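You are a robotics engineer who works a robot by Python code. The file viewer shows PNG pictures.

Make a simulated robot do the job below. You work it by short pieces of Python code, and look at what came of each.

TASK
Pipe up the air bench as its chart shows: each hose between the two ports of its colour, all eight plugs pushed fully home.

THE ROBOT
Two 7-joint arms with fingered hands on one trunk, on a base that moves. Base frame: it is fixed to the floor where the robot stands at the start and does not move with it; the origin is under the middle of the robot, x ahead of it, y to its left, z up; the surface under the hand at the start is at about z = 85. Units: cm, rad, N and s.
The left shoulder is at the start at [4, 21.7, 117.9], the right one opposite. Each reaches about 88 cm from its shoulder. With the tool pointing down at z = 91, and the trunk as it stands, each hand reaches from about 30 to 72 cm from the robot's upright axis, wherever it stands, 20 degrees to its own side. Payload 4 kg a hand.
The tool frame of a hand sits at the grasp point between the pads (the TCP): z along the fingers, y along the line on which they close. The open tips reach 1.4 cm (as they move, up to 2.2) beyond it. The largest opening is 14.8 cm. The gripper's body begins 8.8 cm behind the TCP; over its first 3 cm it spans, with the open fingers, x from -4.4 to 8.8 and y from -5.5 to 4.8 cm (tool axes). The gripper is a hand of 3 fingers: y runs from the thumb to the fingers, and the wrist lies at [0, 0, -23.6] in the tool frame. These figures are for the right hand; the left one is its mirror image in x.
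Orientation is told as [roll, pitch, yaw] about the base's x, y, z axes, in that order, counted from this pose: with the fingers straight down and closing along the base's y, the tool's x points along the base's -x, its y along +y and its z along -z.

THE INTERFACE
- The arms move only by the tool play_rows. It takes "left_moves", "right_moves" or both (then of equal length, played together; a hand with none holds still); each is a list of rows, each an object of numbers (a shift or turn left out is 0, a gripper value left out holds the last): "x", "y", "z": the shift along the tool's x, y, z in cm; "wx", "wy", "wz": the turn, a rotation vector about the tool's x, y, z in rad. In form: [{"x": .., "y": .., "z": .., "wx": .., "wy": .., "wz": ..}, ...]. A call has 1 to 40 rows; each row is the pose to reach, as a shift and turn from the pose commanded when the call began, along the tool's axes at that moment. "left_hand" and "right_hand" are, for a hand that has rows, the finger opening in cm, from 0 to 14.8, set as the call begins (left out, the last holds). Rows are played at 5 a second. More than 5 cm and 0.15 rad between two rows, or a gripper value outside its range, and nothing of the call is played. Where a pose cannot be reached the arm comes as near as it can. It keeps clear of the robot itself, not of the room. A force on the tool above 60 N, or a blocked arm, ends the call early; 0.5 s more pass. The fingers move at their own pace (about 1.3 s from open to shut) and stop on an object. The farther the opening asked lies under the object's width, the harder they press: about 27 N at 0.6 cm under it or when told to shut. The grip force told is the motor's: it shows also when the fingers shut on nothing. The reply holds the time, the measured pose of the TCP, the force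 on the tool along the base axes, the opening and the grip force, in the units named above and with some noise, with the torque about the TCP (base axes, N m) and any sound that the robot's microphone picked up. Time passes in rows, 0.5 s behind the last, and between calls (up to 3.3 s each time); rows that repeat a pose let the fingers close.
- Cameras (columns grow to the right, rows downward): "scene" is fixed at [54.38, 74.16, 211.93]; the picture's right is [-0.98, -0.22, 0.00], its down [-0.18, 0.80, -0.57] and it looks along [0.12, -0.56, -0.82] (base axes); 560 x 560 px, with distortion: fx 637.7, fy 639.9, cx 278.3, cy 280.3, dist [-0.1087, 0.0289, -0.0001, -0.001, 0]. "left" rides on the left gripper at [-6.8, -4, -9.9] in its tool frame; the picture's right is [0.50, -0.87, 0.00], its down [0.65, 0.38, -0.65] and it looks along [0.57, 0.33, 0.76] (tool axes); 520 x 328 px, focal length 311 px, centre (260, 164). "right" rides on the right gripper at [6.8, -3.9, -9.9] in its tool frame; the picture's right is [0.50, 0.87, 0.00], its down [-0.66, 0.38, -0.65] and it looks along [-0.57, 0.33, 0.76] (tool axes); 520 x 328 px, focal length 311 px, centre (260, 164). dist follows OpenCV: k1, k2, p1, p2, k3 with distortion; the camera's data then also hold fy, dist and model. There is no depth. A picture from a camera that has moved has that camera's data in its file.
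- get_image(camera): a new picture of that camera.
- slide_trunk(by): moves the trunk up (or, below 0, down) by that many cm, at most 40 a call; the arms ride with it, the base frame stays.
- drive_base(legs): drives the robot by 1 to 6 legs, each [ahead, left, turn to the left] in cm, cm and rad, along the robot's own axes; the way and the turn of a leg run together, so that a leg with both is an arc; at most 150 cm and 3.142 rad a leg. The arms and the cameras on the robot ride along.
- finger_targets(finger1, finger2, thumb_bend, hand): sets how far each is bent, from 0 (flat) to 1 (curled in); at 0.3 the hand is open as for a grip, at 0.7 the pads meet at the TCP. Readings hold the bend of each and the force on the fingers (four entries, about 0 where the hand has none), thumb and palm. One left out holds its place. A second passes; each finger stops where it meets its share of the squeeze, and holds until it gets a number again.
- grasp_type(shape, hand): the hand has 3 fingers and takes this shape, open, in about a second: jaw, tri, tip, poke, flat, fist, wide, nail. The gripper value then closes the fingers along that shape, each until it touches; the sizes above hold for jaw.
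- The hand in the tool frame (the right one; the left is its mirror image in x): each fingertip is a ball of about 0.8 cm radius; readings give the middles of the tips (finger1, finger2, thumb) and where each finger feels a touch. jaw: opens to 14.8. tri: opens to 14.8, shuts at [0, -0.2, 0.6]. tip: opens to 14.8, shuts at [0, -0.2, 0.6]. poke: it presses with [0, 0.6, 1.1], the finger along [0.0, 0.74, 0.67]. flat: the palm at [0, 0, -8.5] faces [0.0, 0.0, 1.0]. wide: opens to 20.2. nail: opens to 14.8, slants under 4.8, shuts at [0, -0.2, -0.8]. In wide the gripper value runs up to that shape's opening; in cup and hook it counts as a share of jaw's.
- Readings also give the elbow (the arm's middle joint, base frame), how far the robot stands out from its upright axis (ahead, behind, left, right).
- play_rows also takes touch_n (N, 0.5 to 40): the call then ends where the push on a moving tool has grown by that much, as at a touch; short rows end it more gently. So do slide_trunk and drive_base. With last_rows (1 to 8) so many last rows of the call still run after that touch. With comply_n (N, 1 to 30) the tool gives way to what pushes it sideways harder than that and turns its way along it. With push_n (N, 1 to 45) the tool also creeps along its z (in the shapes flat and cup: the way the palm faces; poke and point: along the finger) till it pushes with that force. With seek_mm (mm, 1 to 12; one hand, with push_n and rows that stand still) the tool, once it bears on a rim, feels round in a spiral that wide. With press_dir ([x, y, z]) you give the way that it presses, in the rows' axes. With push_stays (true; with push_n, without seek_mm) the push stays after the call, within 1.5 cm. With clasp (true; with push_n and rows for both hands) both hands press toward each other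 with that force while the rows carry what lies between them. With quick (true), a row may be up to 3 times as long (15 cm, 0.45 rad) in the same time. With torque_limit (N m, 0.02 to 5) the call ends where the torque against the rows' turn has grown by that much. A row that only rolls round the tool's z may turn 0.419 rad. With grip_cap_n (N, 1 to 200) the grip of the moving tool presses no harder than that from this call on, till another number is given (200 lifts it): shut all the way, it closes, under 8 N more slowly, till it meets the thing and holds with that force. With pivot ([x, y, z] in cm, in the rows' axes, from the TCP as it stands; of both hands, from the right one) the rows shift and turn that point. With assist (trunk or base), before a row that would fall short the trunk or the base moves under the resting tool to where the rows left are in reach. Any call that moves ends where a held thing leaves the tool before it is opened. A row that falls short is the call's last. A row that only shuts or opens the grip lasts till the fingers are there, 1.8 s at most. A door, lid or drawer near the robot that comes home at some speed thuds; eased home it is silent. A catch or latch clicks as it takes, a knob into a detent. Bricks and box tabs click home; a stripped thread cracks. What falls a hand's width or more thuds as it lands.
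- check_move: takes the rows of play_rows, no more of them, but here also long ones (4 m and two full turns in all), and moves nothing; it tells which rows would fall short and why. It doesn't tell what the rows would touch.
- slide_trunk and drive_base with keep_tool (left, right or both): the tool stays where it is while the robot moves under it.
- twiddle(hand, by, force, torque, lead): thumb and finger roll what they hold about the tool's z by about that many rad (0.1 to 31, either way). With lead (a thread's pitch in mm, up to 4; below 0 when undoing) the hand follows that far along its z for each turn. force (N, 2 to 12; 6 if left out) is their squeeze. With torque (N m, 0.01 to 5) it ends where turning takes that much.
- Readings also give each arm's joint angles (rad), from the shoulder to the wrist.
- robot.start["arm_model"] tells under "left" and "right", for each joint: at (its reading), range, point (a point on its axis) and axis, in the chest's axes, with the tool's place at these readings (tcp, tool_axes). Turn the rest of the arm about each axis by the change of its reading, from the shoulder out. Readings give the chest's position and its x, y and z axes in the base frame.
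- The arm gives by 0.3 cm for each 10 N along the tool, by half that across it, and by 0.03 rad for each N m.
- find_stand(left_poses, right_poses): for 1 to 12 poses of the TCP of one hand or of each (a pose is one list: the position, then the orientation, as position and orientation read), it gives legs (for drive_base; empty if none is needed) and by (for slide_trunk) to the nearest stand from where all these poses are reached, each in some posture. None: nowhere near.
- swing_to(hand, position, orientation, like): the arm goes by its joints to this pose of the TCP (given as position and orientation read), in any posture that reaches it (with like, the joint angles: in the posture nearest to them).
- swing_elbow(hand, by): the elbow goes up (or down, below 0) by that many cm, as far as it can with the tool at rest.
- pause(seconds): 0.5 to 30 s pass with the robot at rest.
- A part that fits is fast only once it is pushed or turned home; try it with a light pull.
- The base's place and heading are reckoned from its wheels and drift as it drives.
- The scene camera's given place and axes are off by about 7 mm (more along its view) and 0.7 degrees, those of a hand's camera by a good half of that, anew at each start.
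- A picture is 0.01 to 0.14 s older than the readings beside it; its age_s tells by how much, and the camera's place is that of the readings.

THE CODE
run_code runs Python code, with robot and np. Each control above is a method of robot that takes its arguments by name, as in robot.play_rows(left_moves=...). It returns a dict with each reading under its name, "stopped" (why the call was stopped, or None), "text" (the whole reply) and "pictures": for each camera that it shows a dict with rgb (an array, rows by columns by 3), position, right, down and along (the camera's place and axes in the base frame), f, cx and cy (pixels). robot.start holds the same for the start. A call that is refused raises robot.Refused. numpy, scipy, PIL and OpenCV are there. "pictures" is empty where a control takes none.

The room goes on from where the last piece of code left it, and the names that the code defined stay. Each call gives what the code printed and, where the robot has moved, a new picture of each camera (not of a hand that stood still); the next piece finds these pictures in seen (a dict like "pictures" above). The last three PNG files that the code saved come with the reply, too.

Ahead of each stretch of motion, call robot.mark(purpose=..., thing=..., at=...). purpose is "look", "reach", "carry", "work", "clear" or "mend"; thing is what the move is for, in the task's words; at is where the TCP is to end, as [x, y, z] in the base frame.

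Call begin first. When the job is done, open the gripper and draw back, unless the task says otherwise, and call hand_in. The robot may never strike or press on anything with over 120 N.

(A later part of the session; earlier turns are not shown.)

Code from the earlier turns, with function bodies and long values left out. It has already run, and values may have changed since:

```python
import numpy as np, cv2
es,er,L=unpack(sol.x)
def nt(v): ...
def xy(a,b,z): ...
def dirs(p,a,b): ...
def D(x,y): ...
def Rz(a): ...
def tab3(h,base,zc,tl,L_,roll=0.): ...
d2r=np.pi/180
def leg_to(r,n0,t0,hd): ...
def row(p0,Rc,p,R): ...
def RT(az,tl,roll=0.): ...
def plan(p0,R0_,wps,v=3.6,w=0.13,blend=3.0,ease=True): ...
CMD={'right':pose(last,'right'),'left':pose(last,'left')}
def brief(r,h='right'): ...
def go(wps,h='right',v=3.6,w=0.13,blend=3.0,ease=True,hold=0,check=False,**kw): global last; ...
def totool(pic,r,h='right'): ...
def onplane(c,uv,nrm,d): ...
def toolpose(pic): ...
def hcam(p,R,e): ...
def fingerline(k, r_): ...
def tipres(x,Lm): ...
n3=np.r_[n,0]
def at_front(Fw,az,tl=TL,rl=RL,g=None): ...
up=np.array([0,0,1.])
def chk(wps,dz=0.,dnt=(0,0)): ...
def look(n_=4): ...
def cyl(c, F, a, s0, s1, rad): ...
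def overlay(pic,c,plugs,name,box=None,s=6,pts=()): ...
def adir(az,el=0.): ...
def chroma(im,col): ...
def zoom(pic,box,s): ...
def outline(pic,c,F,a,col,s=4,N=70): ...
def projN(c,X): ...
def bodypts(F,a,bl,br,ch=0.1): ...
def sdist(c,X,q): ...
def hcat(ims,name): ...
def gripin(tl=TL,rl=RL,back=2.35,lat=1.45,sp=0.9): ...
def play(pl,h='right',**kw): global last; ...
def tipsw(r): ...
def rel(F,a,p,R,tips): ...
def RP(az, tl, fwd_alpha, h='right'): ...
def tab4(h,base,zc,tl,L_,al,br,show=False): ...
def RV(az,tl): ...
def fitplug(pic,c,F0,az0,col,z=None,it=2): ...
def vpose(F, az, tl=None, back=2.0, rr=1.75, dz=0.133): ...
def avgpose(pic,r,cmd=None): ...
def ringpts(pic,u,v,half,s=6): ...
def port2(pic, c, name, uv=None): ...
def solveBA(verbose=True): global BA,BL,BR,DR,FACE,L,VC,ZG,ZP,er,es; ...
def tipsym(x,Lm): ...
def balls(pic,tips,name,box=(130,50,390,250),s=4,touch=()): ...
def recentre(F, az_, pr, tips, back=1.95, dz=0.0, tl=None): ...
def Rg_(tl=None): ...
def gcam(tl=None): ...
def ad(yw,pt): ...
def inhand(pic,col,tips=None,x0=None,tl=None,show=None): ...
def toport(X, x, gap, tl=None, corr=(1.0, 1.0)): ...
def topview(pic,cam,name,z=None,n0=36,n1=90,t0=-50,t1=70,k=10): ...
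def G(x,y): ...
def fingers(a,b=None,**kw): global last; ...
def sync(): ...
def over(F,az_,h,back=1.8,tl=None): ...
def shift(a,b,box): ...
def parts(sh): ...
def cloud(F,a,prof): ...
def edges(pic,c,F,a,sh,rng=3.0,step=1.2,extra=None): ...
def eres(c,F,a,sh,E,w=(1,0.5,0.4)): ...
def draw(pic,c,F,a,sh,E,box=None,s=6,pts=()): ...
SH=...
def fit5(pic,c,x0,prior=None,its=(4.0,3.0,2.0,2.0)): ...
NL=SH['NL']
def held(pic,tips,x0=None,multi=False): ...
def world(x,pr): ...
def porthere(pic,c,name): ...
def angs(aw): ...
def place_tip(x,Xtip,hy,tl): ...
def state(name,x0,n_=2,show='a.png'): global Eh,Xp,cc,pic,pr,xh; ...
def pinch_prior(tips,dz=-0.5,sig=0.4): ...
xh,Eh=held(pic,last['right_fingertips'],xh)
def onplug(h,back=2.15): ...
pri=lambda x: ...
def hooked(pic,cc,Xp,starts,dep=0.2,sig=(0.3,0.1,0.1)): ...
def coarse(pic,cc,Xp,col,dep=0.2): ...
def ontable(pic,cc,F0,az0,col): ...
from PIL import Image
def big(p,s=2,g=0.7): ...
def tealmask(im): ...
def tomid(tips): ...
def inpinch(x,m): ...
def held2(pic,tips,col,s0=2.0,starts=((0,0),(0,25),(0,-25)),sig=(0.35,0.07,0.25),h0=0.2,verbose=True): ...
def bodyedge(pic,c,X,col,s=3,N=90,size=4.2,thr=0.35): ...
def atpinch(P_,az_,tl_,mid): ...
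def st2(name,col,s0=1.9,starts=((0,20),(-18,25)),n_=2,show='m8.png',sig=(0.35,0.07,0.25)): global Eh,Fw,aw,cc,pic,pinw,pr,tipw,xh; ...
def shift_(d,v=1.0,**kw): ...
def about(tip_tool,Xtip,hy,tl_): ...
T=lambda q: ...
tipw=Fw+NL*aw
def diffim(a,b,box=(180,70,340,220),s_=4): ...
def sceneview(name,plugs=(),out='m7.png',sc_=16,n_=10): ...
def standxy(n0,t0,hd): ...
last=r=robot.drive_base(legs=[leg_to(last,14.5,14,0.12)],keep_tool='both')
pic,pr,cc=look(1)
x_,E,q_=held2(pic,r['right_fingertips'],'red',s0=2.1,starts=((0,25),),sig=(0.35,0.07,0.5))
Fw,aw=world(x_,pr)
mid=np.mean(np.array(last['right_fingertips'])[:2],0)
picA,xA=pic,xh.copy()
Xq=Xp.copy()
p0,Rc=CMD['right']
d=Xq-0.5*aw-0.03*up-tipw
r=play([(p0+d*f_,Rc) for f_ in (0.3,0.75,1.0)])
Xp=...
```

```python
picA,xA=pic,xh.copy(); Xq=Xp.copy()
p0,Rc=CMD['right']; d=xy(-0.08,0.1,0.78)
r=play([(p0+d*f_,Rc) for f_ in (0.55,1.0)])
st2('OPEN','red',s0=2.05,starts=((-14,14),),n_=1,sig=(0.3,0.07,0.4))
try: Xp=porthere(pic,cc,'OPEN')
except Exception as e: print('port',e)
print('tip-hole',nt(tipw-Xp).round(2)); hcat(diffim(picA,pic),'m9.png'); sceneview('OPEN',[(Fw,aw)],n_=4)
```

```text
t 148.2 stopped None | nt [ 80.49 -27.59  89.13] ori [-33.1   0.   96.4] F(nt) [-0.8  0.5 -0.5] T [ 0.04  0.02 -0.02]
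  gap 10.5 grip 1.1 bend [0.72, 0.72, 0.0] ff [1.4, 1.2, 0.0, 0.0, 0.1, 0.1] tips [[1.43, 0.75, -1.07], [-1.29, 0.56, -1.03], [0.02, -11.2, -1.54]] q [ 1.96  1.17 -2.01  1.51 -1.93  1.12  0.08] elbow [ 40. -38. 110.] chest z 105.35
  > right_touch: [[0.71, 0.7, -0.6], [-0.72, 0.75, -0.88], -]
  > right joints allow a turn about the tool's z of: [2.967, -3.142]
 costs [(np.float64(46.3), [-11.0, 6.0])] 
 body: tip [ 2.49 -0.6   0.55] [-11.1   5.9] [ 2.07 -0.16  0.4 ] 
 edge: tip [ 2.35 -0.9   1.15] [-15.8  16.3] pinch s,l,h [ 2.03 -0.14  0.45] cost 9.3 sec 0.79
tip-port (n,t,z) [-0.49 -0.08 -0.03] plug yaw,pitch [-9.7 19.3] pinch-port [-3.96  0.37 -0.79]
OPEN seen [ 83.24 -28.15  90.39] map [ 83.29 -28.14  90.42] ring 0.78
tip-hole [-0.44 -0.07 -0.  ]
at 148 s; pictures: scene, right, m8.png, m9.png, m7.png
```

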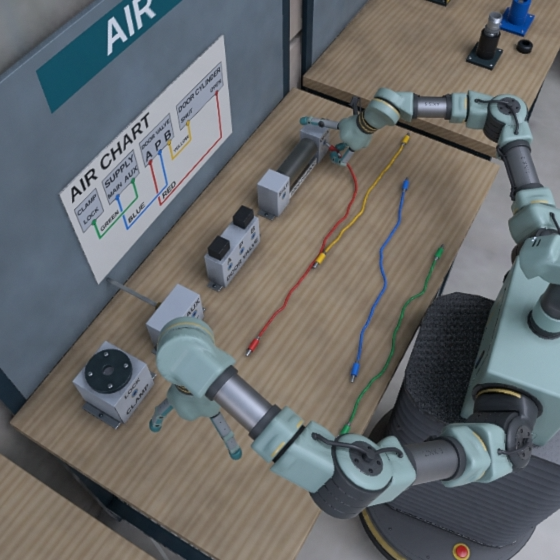

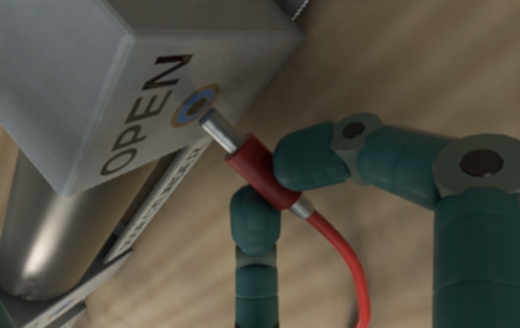

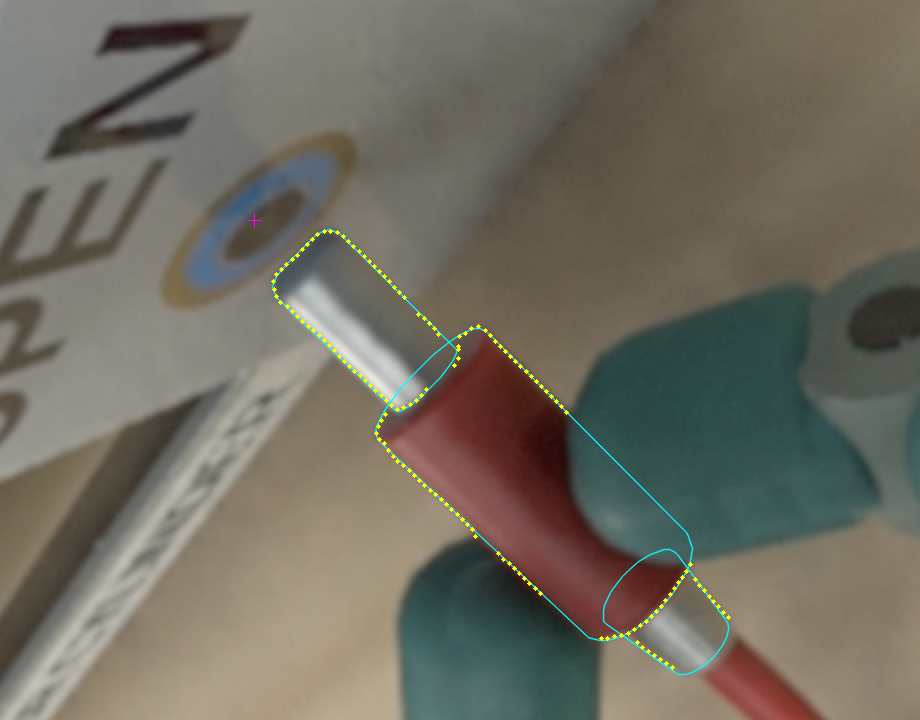

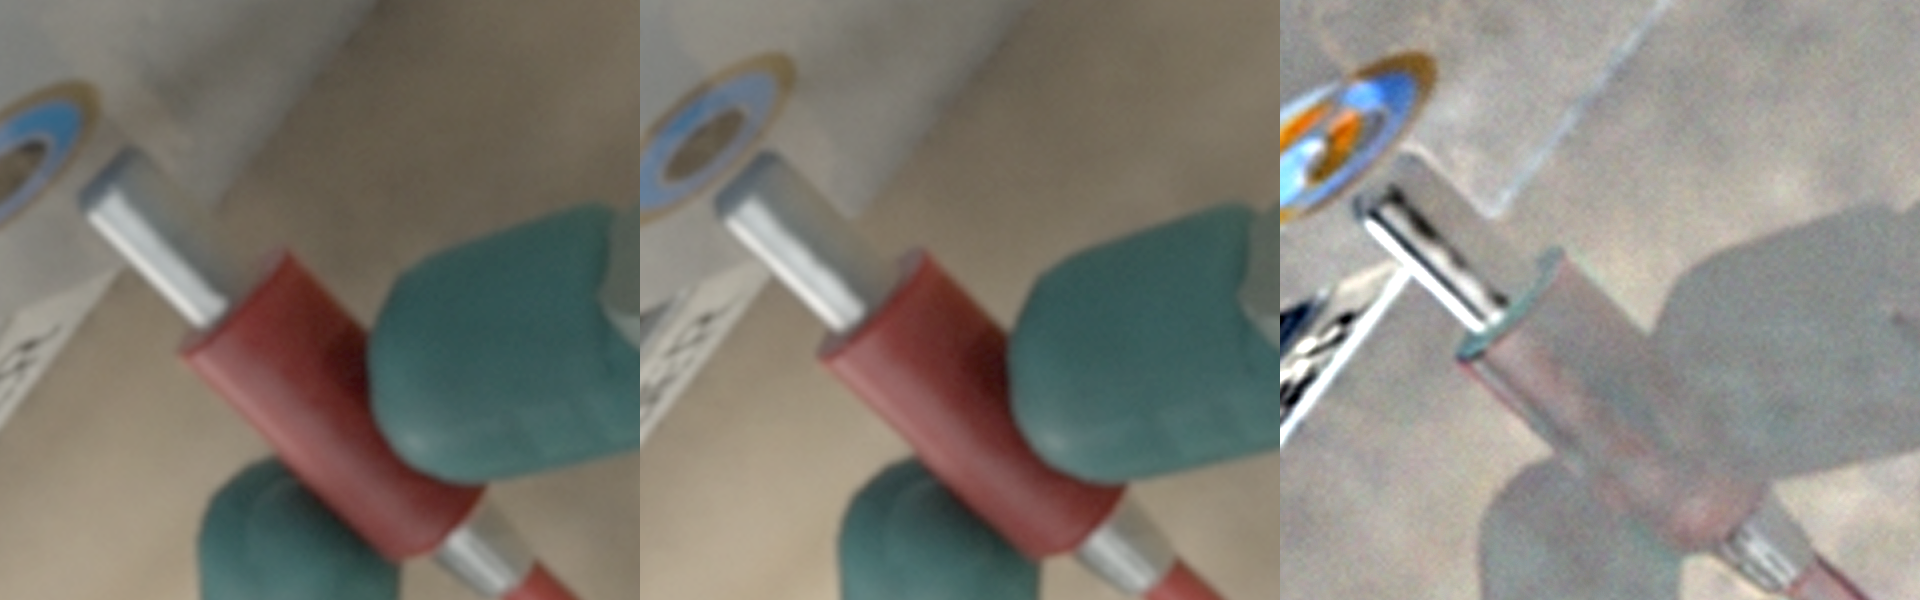

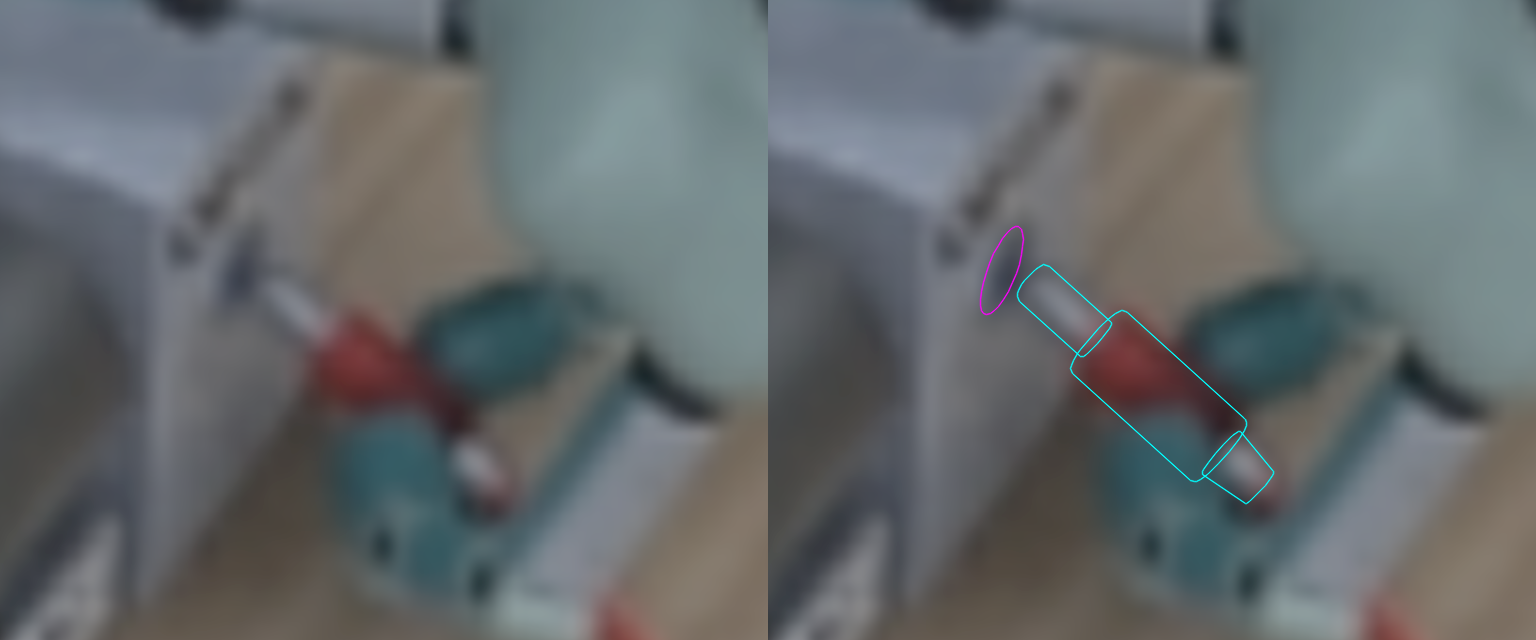

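```python
def pframe(a):
    l=np.cross(up,a); l/=np.linalg.norm(l); return np.c_[a,l,np.cross(a,l)]
def steer(X,steps):
    # steps: (depth,dt,dz,plug yaw,plug pitch,hand yaw,tilt); the pinch keeps its place on the plug as last measured
    mid=np.mean(np.array(last['right_fingertips'])[:2],0); o_=pframe(aw).T@(pr[0]+pr[1]@mid-tipw); W=[]
    for dn,dt,dz,yw,pt,hy,tl_ in steps:
        a=adir(yw*d2r+FACE[1],pt*d2r); R=RV(hy*d2r,tl_*d2r); W.append((X+xy(dn,dt,dz)+pframe(a)@o_-R@mid,R))
    CMD['right']=(pr[0],CMD['right'][1]); return W
picA,xA=pic,xh.copy(); Xq=Xp.copy()
W=steer(Xq,[(-0.15,0,-0.06,-9.7,19,6,33),(0.1,0,0,-9.7,19,6,33),(0.3,-0.02,0.04,-9,17,6.5,33),(0.45,0,0.03,-6.5,12,8,32)])
r=play(W,touch_n=4)
st2('OPEN','red',s0=2.0,starts=((-14,12),),n_=1,sig=(0.4,0.07,0.4))
print('tip-hole',nt(tipw-Xq).round(2)); hcat(diffim(picA,pic),'m9.png'); sceneview('OPEN',[(Fw,aw)],n_=4)
```

```text
t 150.4 stopped None | nt [ 81.22 -27.75  89.41] ori [-32.1  -0.4  98.5] F(nt) [-0.6  0.6 -0.2] T [-0.04  0.02 -0.01]
  gap 10.52 grip 1.1 bend [0.72, 0.72, 0.0] ff [1.0, 1.5, 0.1, 0.0, 0.1, 0.0] tips [[1.42, 0.78, -1.13], [-1.29, 0.56, -1.03], [0.02, -11.2, -1.54]] q [ 1.95  1.14 -2.    1.44 -1.86  1.13 -0.03] elbow [ 41. -37. 111.] chest z 105.35
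  > right_touch: [[0.66, 0.89, -0.46], [-0.53, 0.7, -0.65], -]
  > right joints allow a turn about the tool's z of: [3.142, -2.967]
 costs [(np.float64(49.0), [-11.0, 4.0])] 
 body: tip [ 2.26 -0.49  0.27] [-11.1   4.2] [ 1.84 -0.24  0.57] 
 edge: tip [ 2.18 -0.74  0.81] [-14.2  13.1] pinch s,l,h [ 1.8  -0.16  0.55] cost 12.9 sec 0.91
tip-port (n,t,z) [ 0.19 -0.   -0.07] plug yaw,pitch [-5.9 15.1] pinch-port [-3.16  0.18 -0.4 ]
tip-hole [ 0.24  0.01 -0.04]
at 150 s; pictures: scene, right, m8.png, m9.png, m7.png
```

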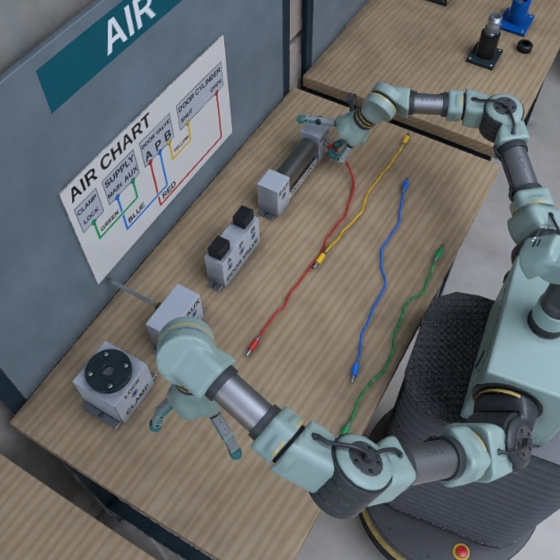

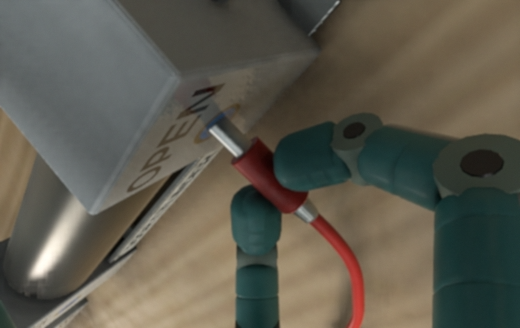

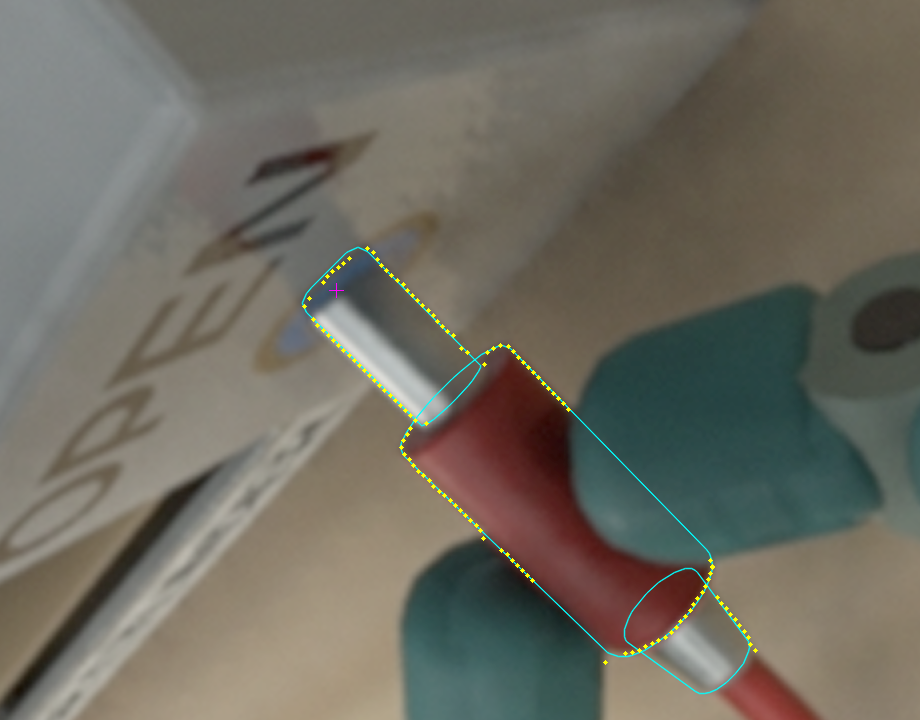

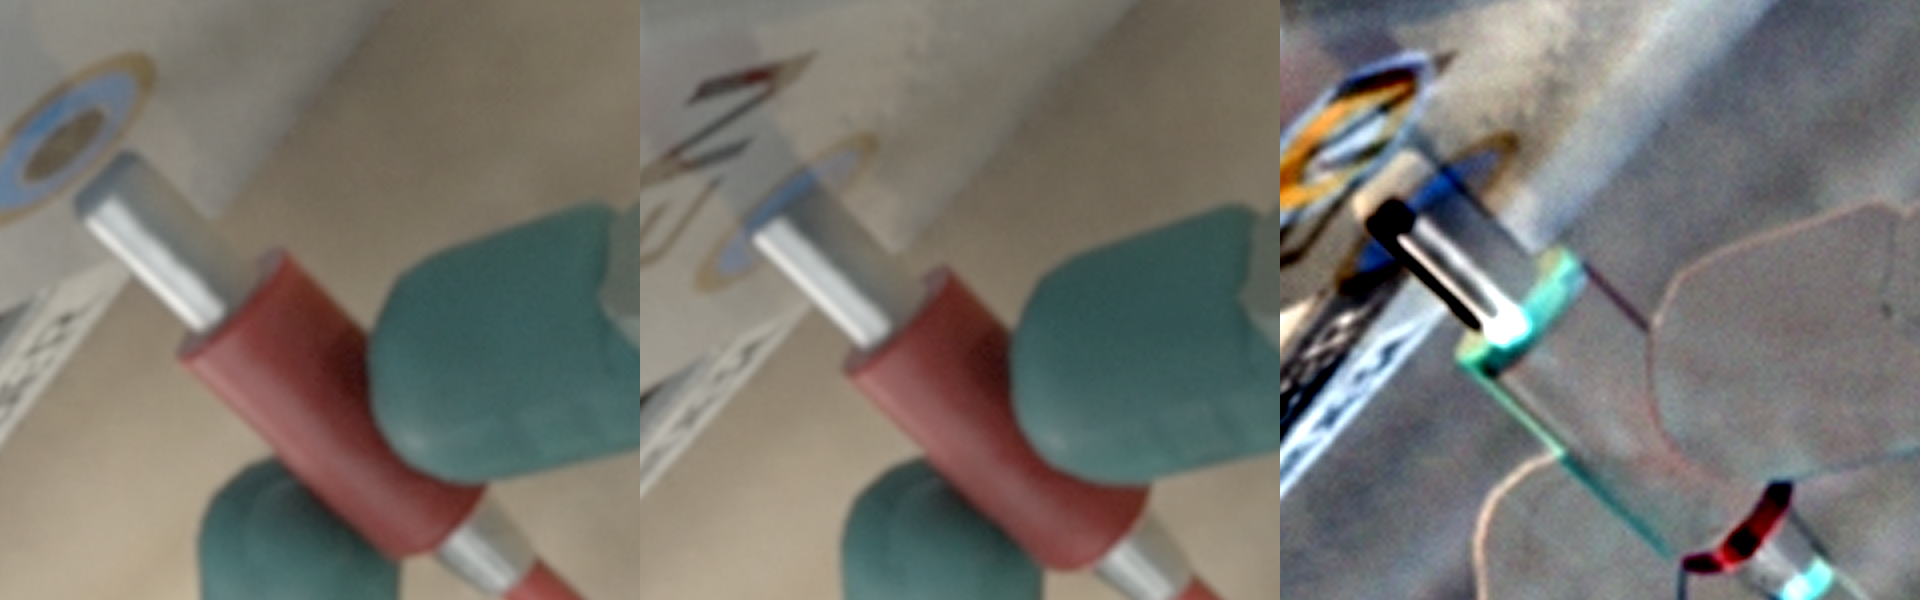

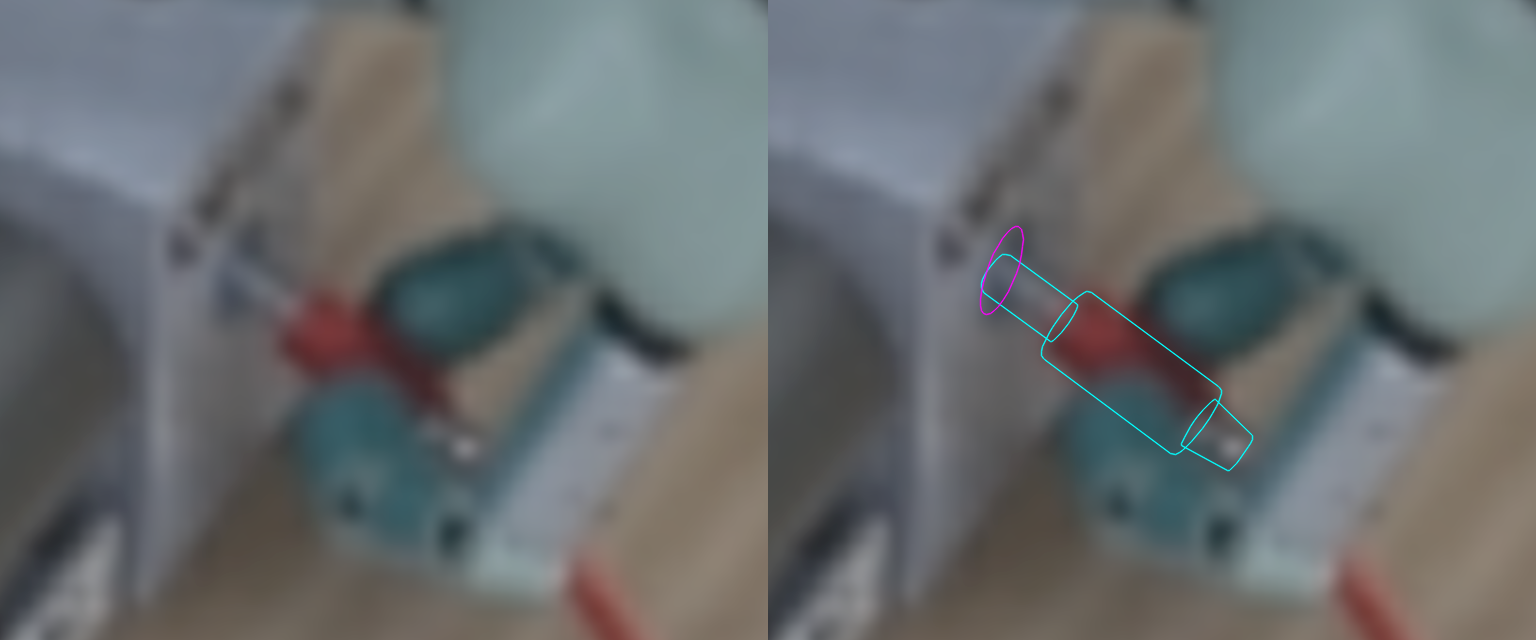

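```python
picA,xA=pic,xh.copy()
W=steer(Xq,[(0.28,0,0,-4,10,9,31),(0.33,0,0,-2,5,10,30),(0.42,0,0,-0.5,1,10,30),(0.58,0,0,0,-1,10,30),(0.75,0,0,0,-1,10,30)])
r=play(W,touch_n=4)
st2('OPEN','red',s0=1.75,starts=((-10,0),),n_=1,sig=(0.4,0.07,0.4))
print('tip-hole',nt(tipw-Xq).round(2)); hcat(diffim(picA,pic),'m9.png'); sceneview('OPEN',[(Fw,aw)],n_=4)
```

```text
t 151.9 stopped None | nt [ 81.75 -27.92  90.58] ori [-30.1  -0.1 100.4] F(nt) [-1.   0.8 -0.7] T [-0.03  0.01 -0.01]
  gap 10.5 grip 1.8 bend [0.72, 0.72, 0.0] ff [1.0, 2.2, 0.0, 0.0, 0.1, 0.1] tips [[1.42, 0.78, -1.13], [-1.44, 0.72, -0.91], [0.02, -11.2, -1.54]] q [ 1.96  1.1  -2.    1.35 -1.8   1.19 -0.16] elbow [ 42. -36. 111.] chest z 105.35
  > right_touch: [[0.54, 0.93, -0.42], [-0.65, 0.85, -0.38], -]
  > right joints allow a turn about the tool's z of: [3.142, -2.793]
 costs [(np.float64(43.7), [-26.0, 21.0])] 
 body: tip [ 0.97 -0.97  0.99] [-26.3  21.3] [ 0.83 -0.06  0.4 ] 
 edge: tip [ 1.13 -0.94  0.78] [-24.2  17.1] pinch s,l,h [ 0.92 -0.07  0.47] cost 20.9 sec 0.92
tip-port (n,t,z) [-0.28 -0.51  0.92] plug yaw,pitch [-13.8  17.2] pinch-port [-2.7   0.02  0.65]
tip-hole [-0.24 -0.5   0.95]
at 152 s; pictures: scene, right, m8.png, m9.png, m7.png
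```

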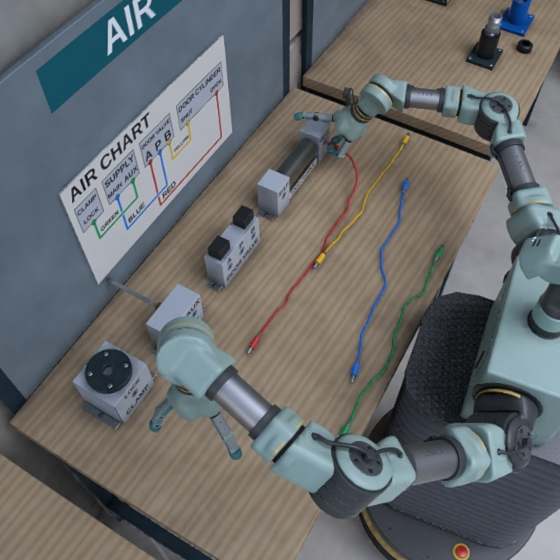

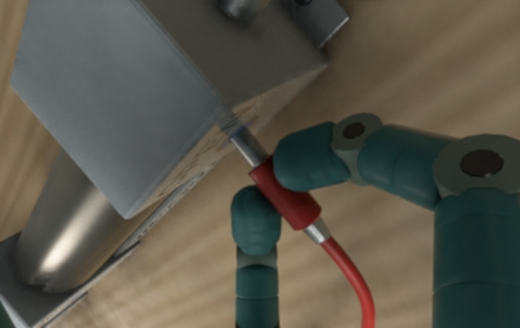

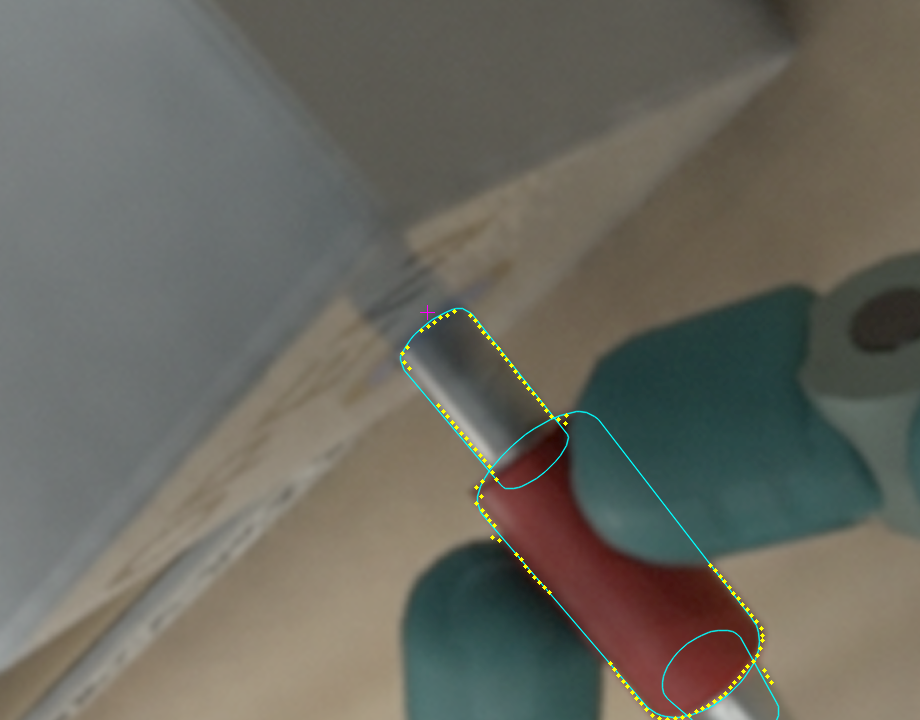

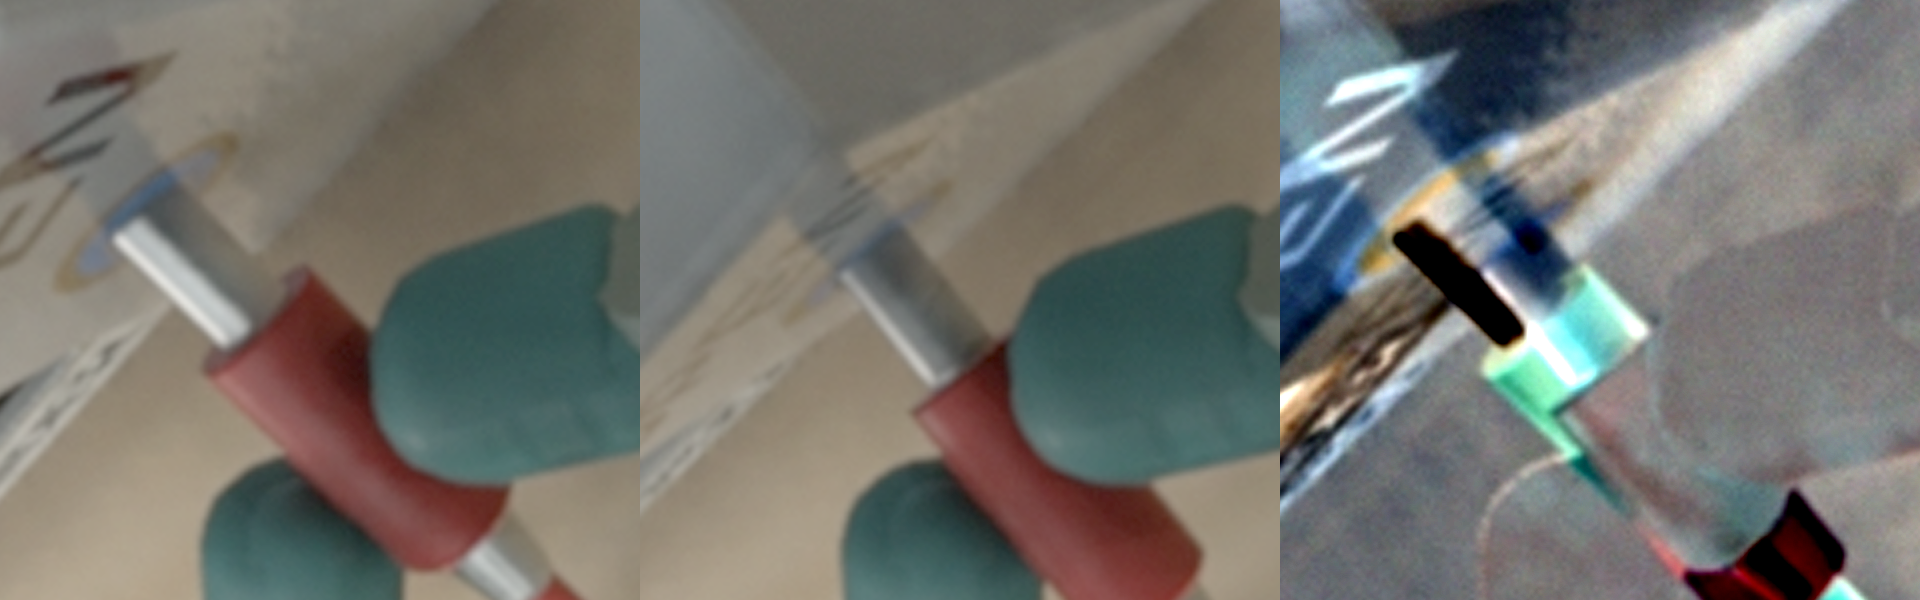

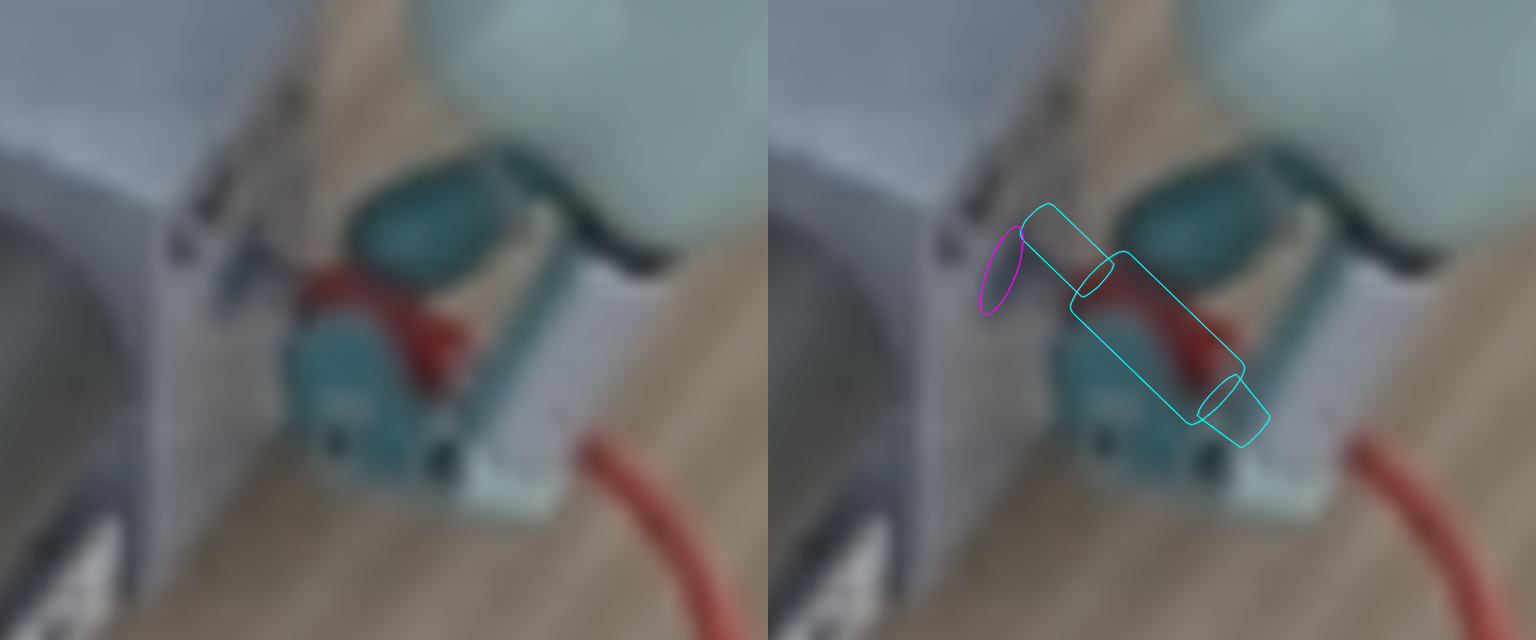

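```python
pic,pr,cc=look(6)
xh,Eh,q_=held2(pic,last['right_fingertips'],'red',s0=1.1,starts=((-10,0),(-10,-10)),h0=0.65,sig=(0.3,0.07,0.15))
Fw,aw=world(xh,pr); tipw=Fw+NL*aw; print('tip-hole',nt(tipw-Xq).round(2),angs(aw).round(1))
x_,E_=hooked(pic,cc,Xq,[(0,0),(0,-8),(-5,5)],dep=0.15,sig=(0.3,0.15,0.15))
hcat([draw(pic,cc,Fw,aw,SH,Eh,pts=[Xq],box=(200,100,350,260),s=5),draw(pic,cc,x_[:3],ad(*x_[3:]),SH,E_,pts=[Xq],box=(200,100,350,260),s=5)],'m8.png')
Image.fromarray(np.clip(255*(zoom(pic,(200,95,290,185),10)/255.)**0.6,0,255).astype(np.uint8)).save('m9.png')
sceneview('OPEN',[(Fw,aw),(x_[:3],ad(*x_[3:]))],n_=10)
```

```text
costs [(np.float64(38.1), [-14.0, 2.0]), (np.float64(38.1), [-14.0, 2.0])] 
 body: tip [ 1.43 -0.3  -0.27] [-13.6   1.7] [ 1.04 -0.31  0.86] 
 edge: tip [ 1.44 -0.57  0.14] [-15.9   5.3] pinch s,l,h [ 1.08 -0.15  0.61] cost 14.2 sec 0.89
tip-hole [ 0.   -0.08  0.31] [-5.4  5.4]
 good 190 tip-port [-0.    0.05  0.14] yaw,pitch [-3.9  3.4]
 good 189 tip-port [-0.    0.05  0.14] yaw,pitch [-3.9  3.4]
 good 189 tip-port [-0.    0.05  0.14] yaw,pitch [-3.9  3.4]
at 152 s; pictures: m8.png, m9.png, m7.png
```

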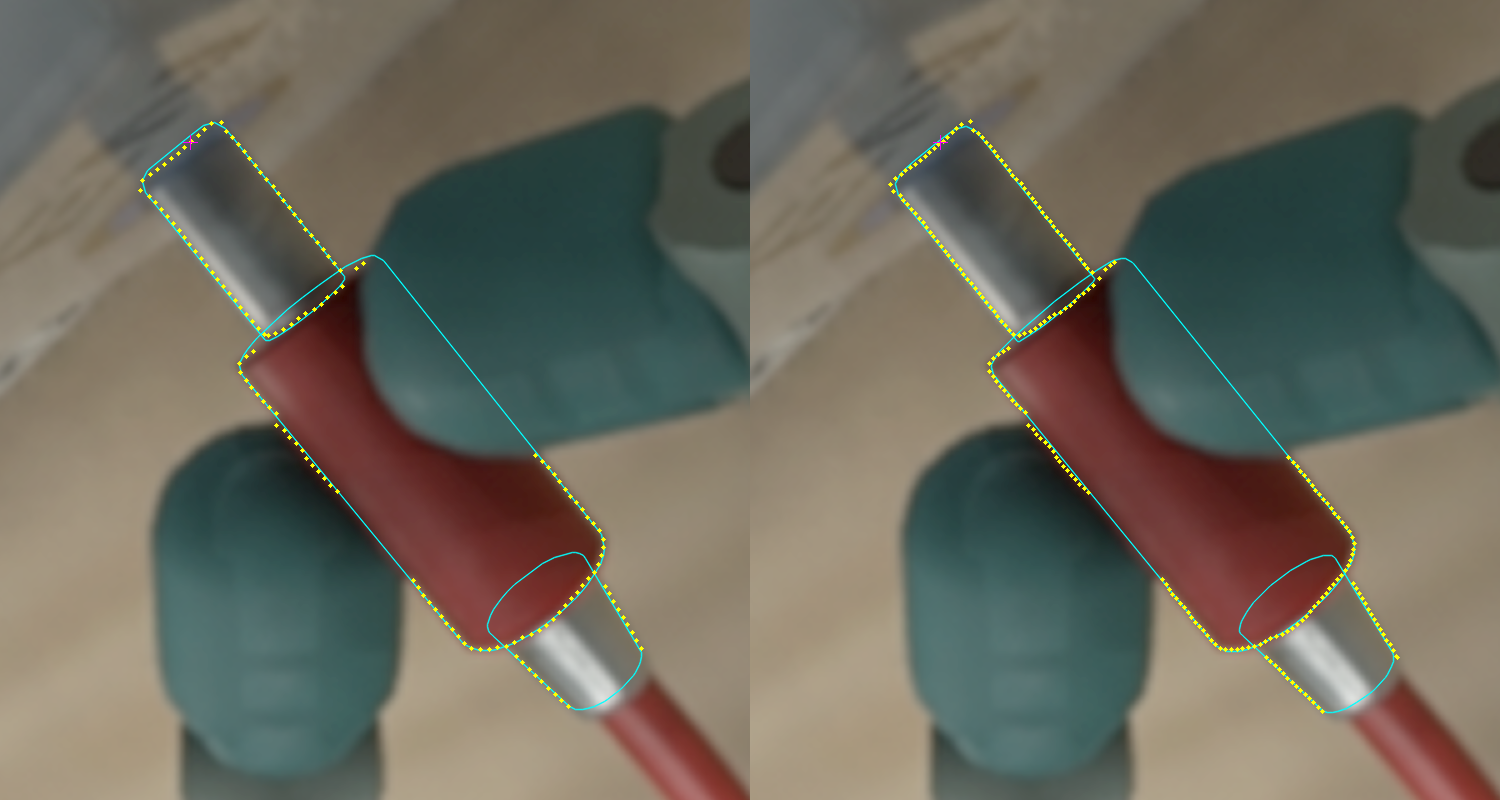

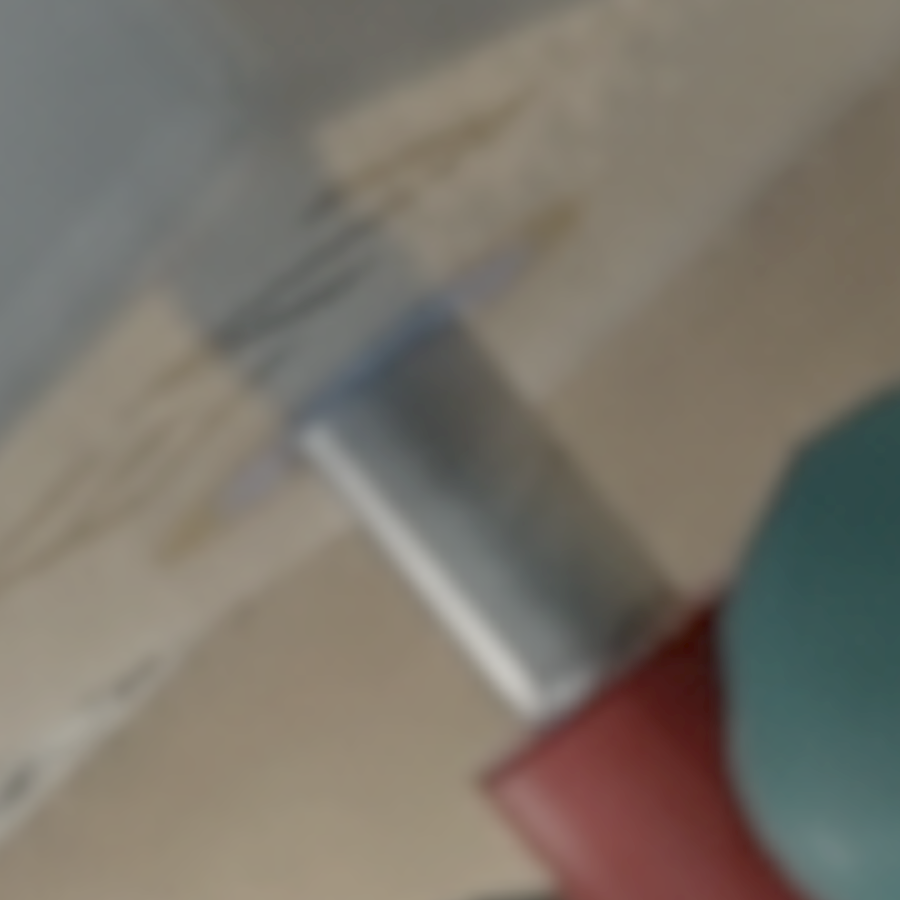

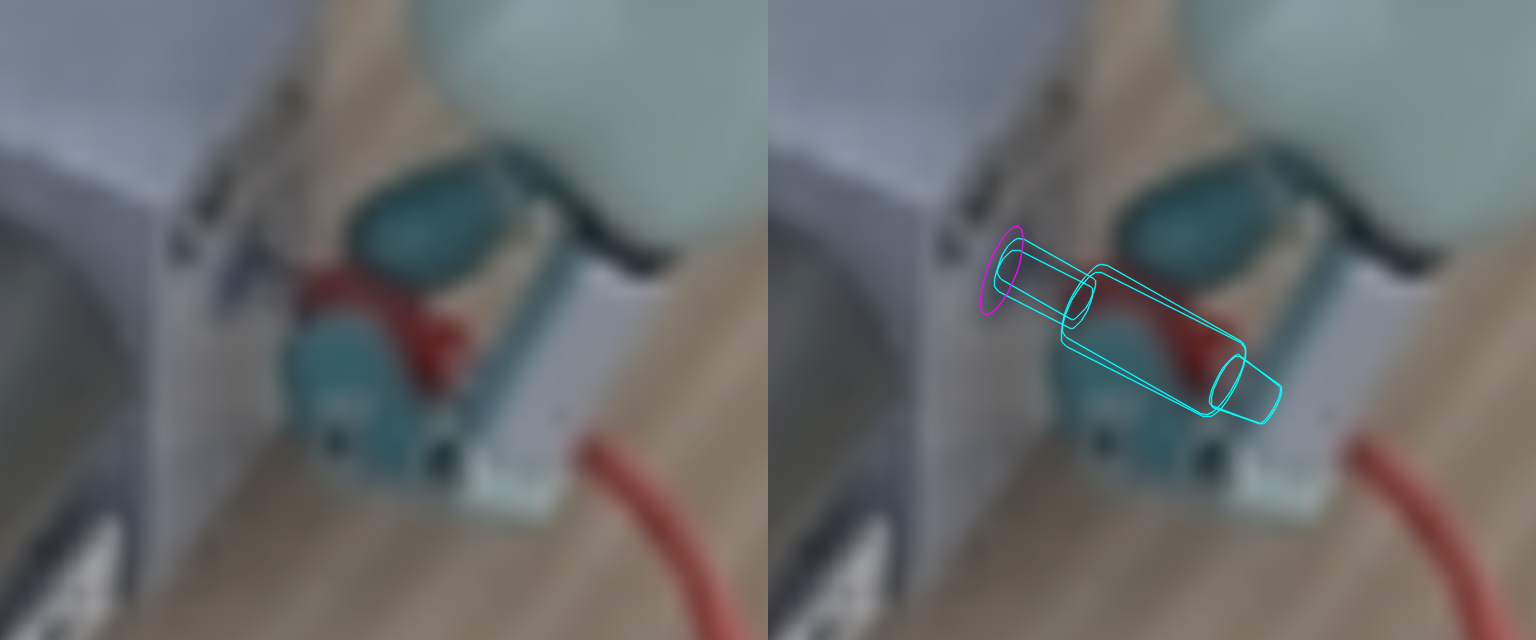

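```python
picA=pic
r=fingers(1.0)
st2('OPEN','red',s0=1.1,starts=((-12,2),),n_=2,sig=(0.3,0.07,0.25))
print('tip-hole',nt(tipw-Xq).round(2)); x_,E_=hooked(pic,cc,Xq,[(-3,3)],dep=0.0,sig=(0.3,0.2,0.2)); hcat(diffim(picA,pic,box=(190,90,350,240)),'m9.png'); sceneview('OPEN',[(Fw,aw)],n_=6)
```

```text
t 152.8 stopped None | nt [ 81.73 -27.9   90.57] ori [-30.1  -0.1 100.4] F(nt) [-1.1  0.5 -0.8] T [-0.01  0.01 -0.02]
  gap 10.46 grip 2.3 bend [0.72, 0.71, 0.0] ff [1.9, 2.6, 0.0, 0.0, 0.0, 0.1] tips [[1.28, 0.65, -0.9], [-1.35, 0.68, -0.69], [0.02, -11.2, -1.54]] q [ 1.96  1.1  -2.    1.35 -1.8   1.19 -0.16] elbow [ 42. -36. 111.] chest z 105.35
  > right_mean force: [-0.61, 1.09, -0.69]
  > right_touch: [[0.62, 0.94, -0.23], [-0.69, 0.8, -0.2], -]
 costs [(np.float64(43.2), [-11.0, 4.0])] 
 body: tip [ 1.56 -0.15 -0.43] [-11.4   4. ] [ 0.93 -0.32  0.95] 
 edge: tip [ 1.51 -0.58  0.17] [-16.1  10.2] pinch s,l,h [ 0.96 -0.1   0.63] cost 10.8 sec 1.01
tip-port (n,t,z) [ 0.02 -0.07  0.3 ] plug yaw,pitch [-5.7 10.3] pinch-port [-2.54  0.09  0.48]
tip-hole [ 0.06 -0.06  0.33]
 good 181 tip-port [0.06 0.11 0.11] yaw,pitch [-4.   8.1]
at 153 s; pictures: scene, m8.png, m9.png, m7.png
```

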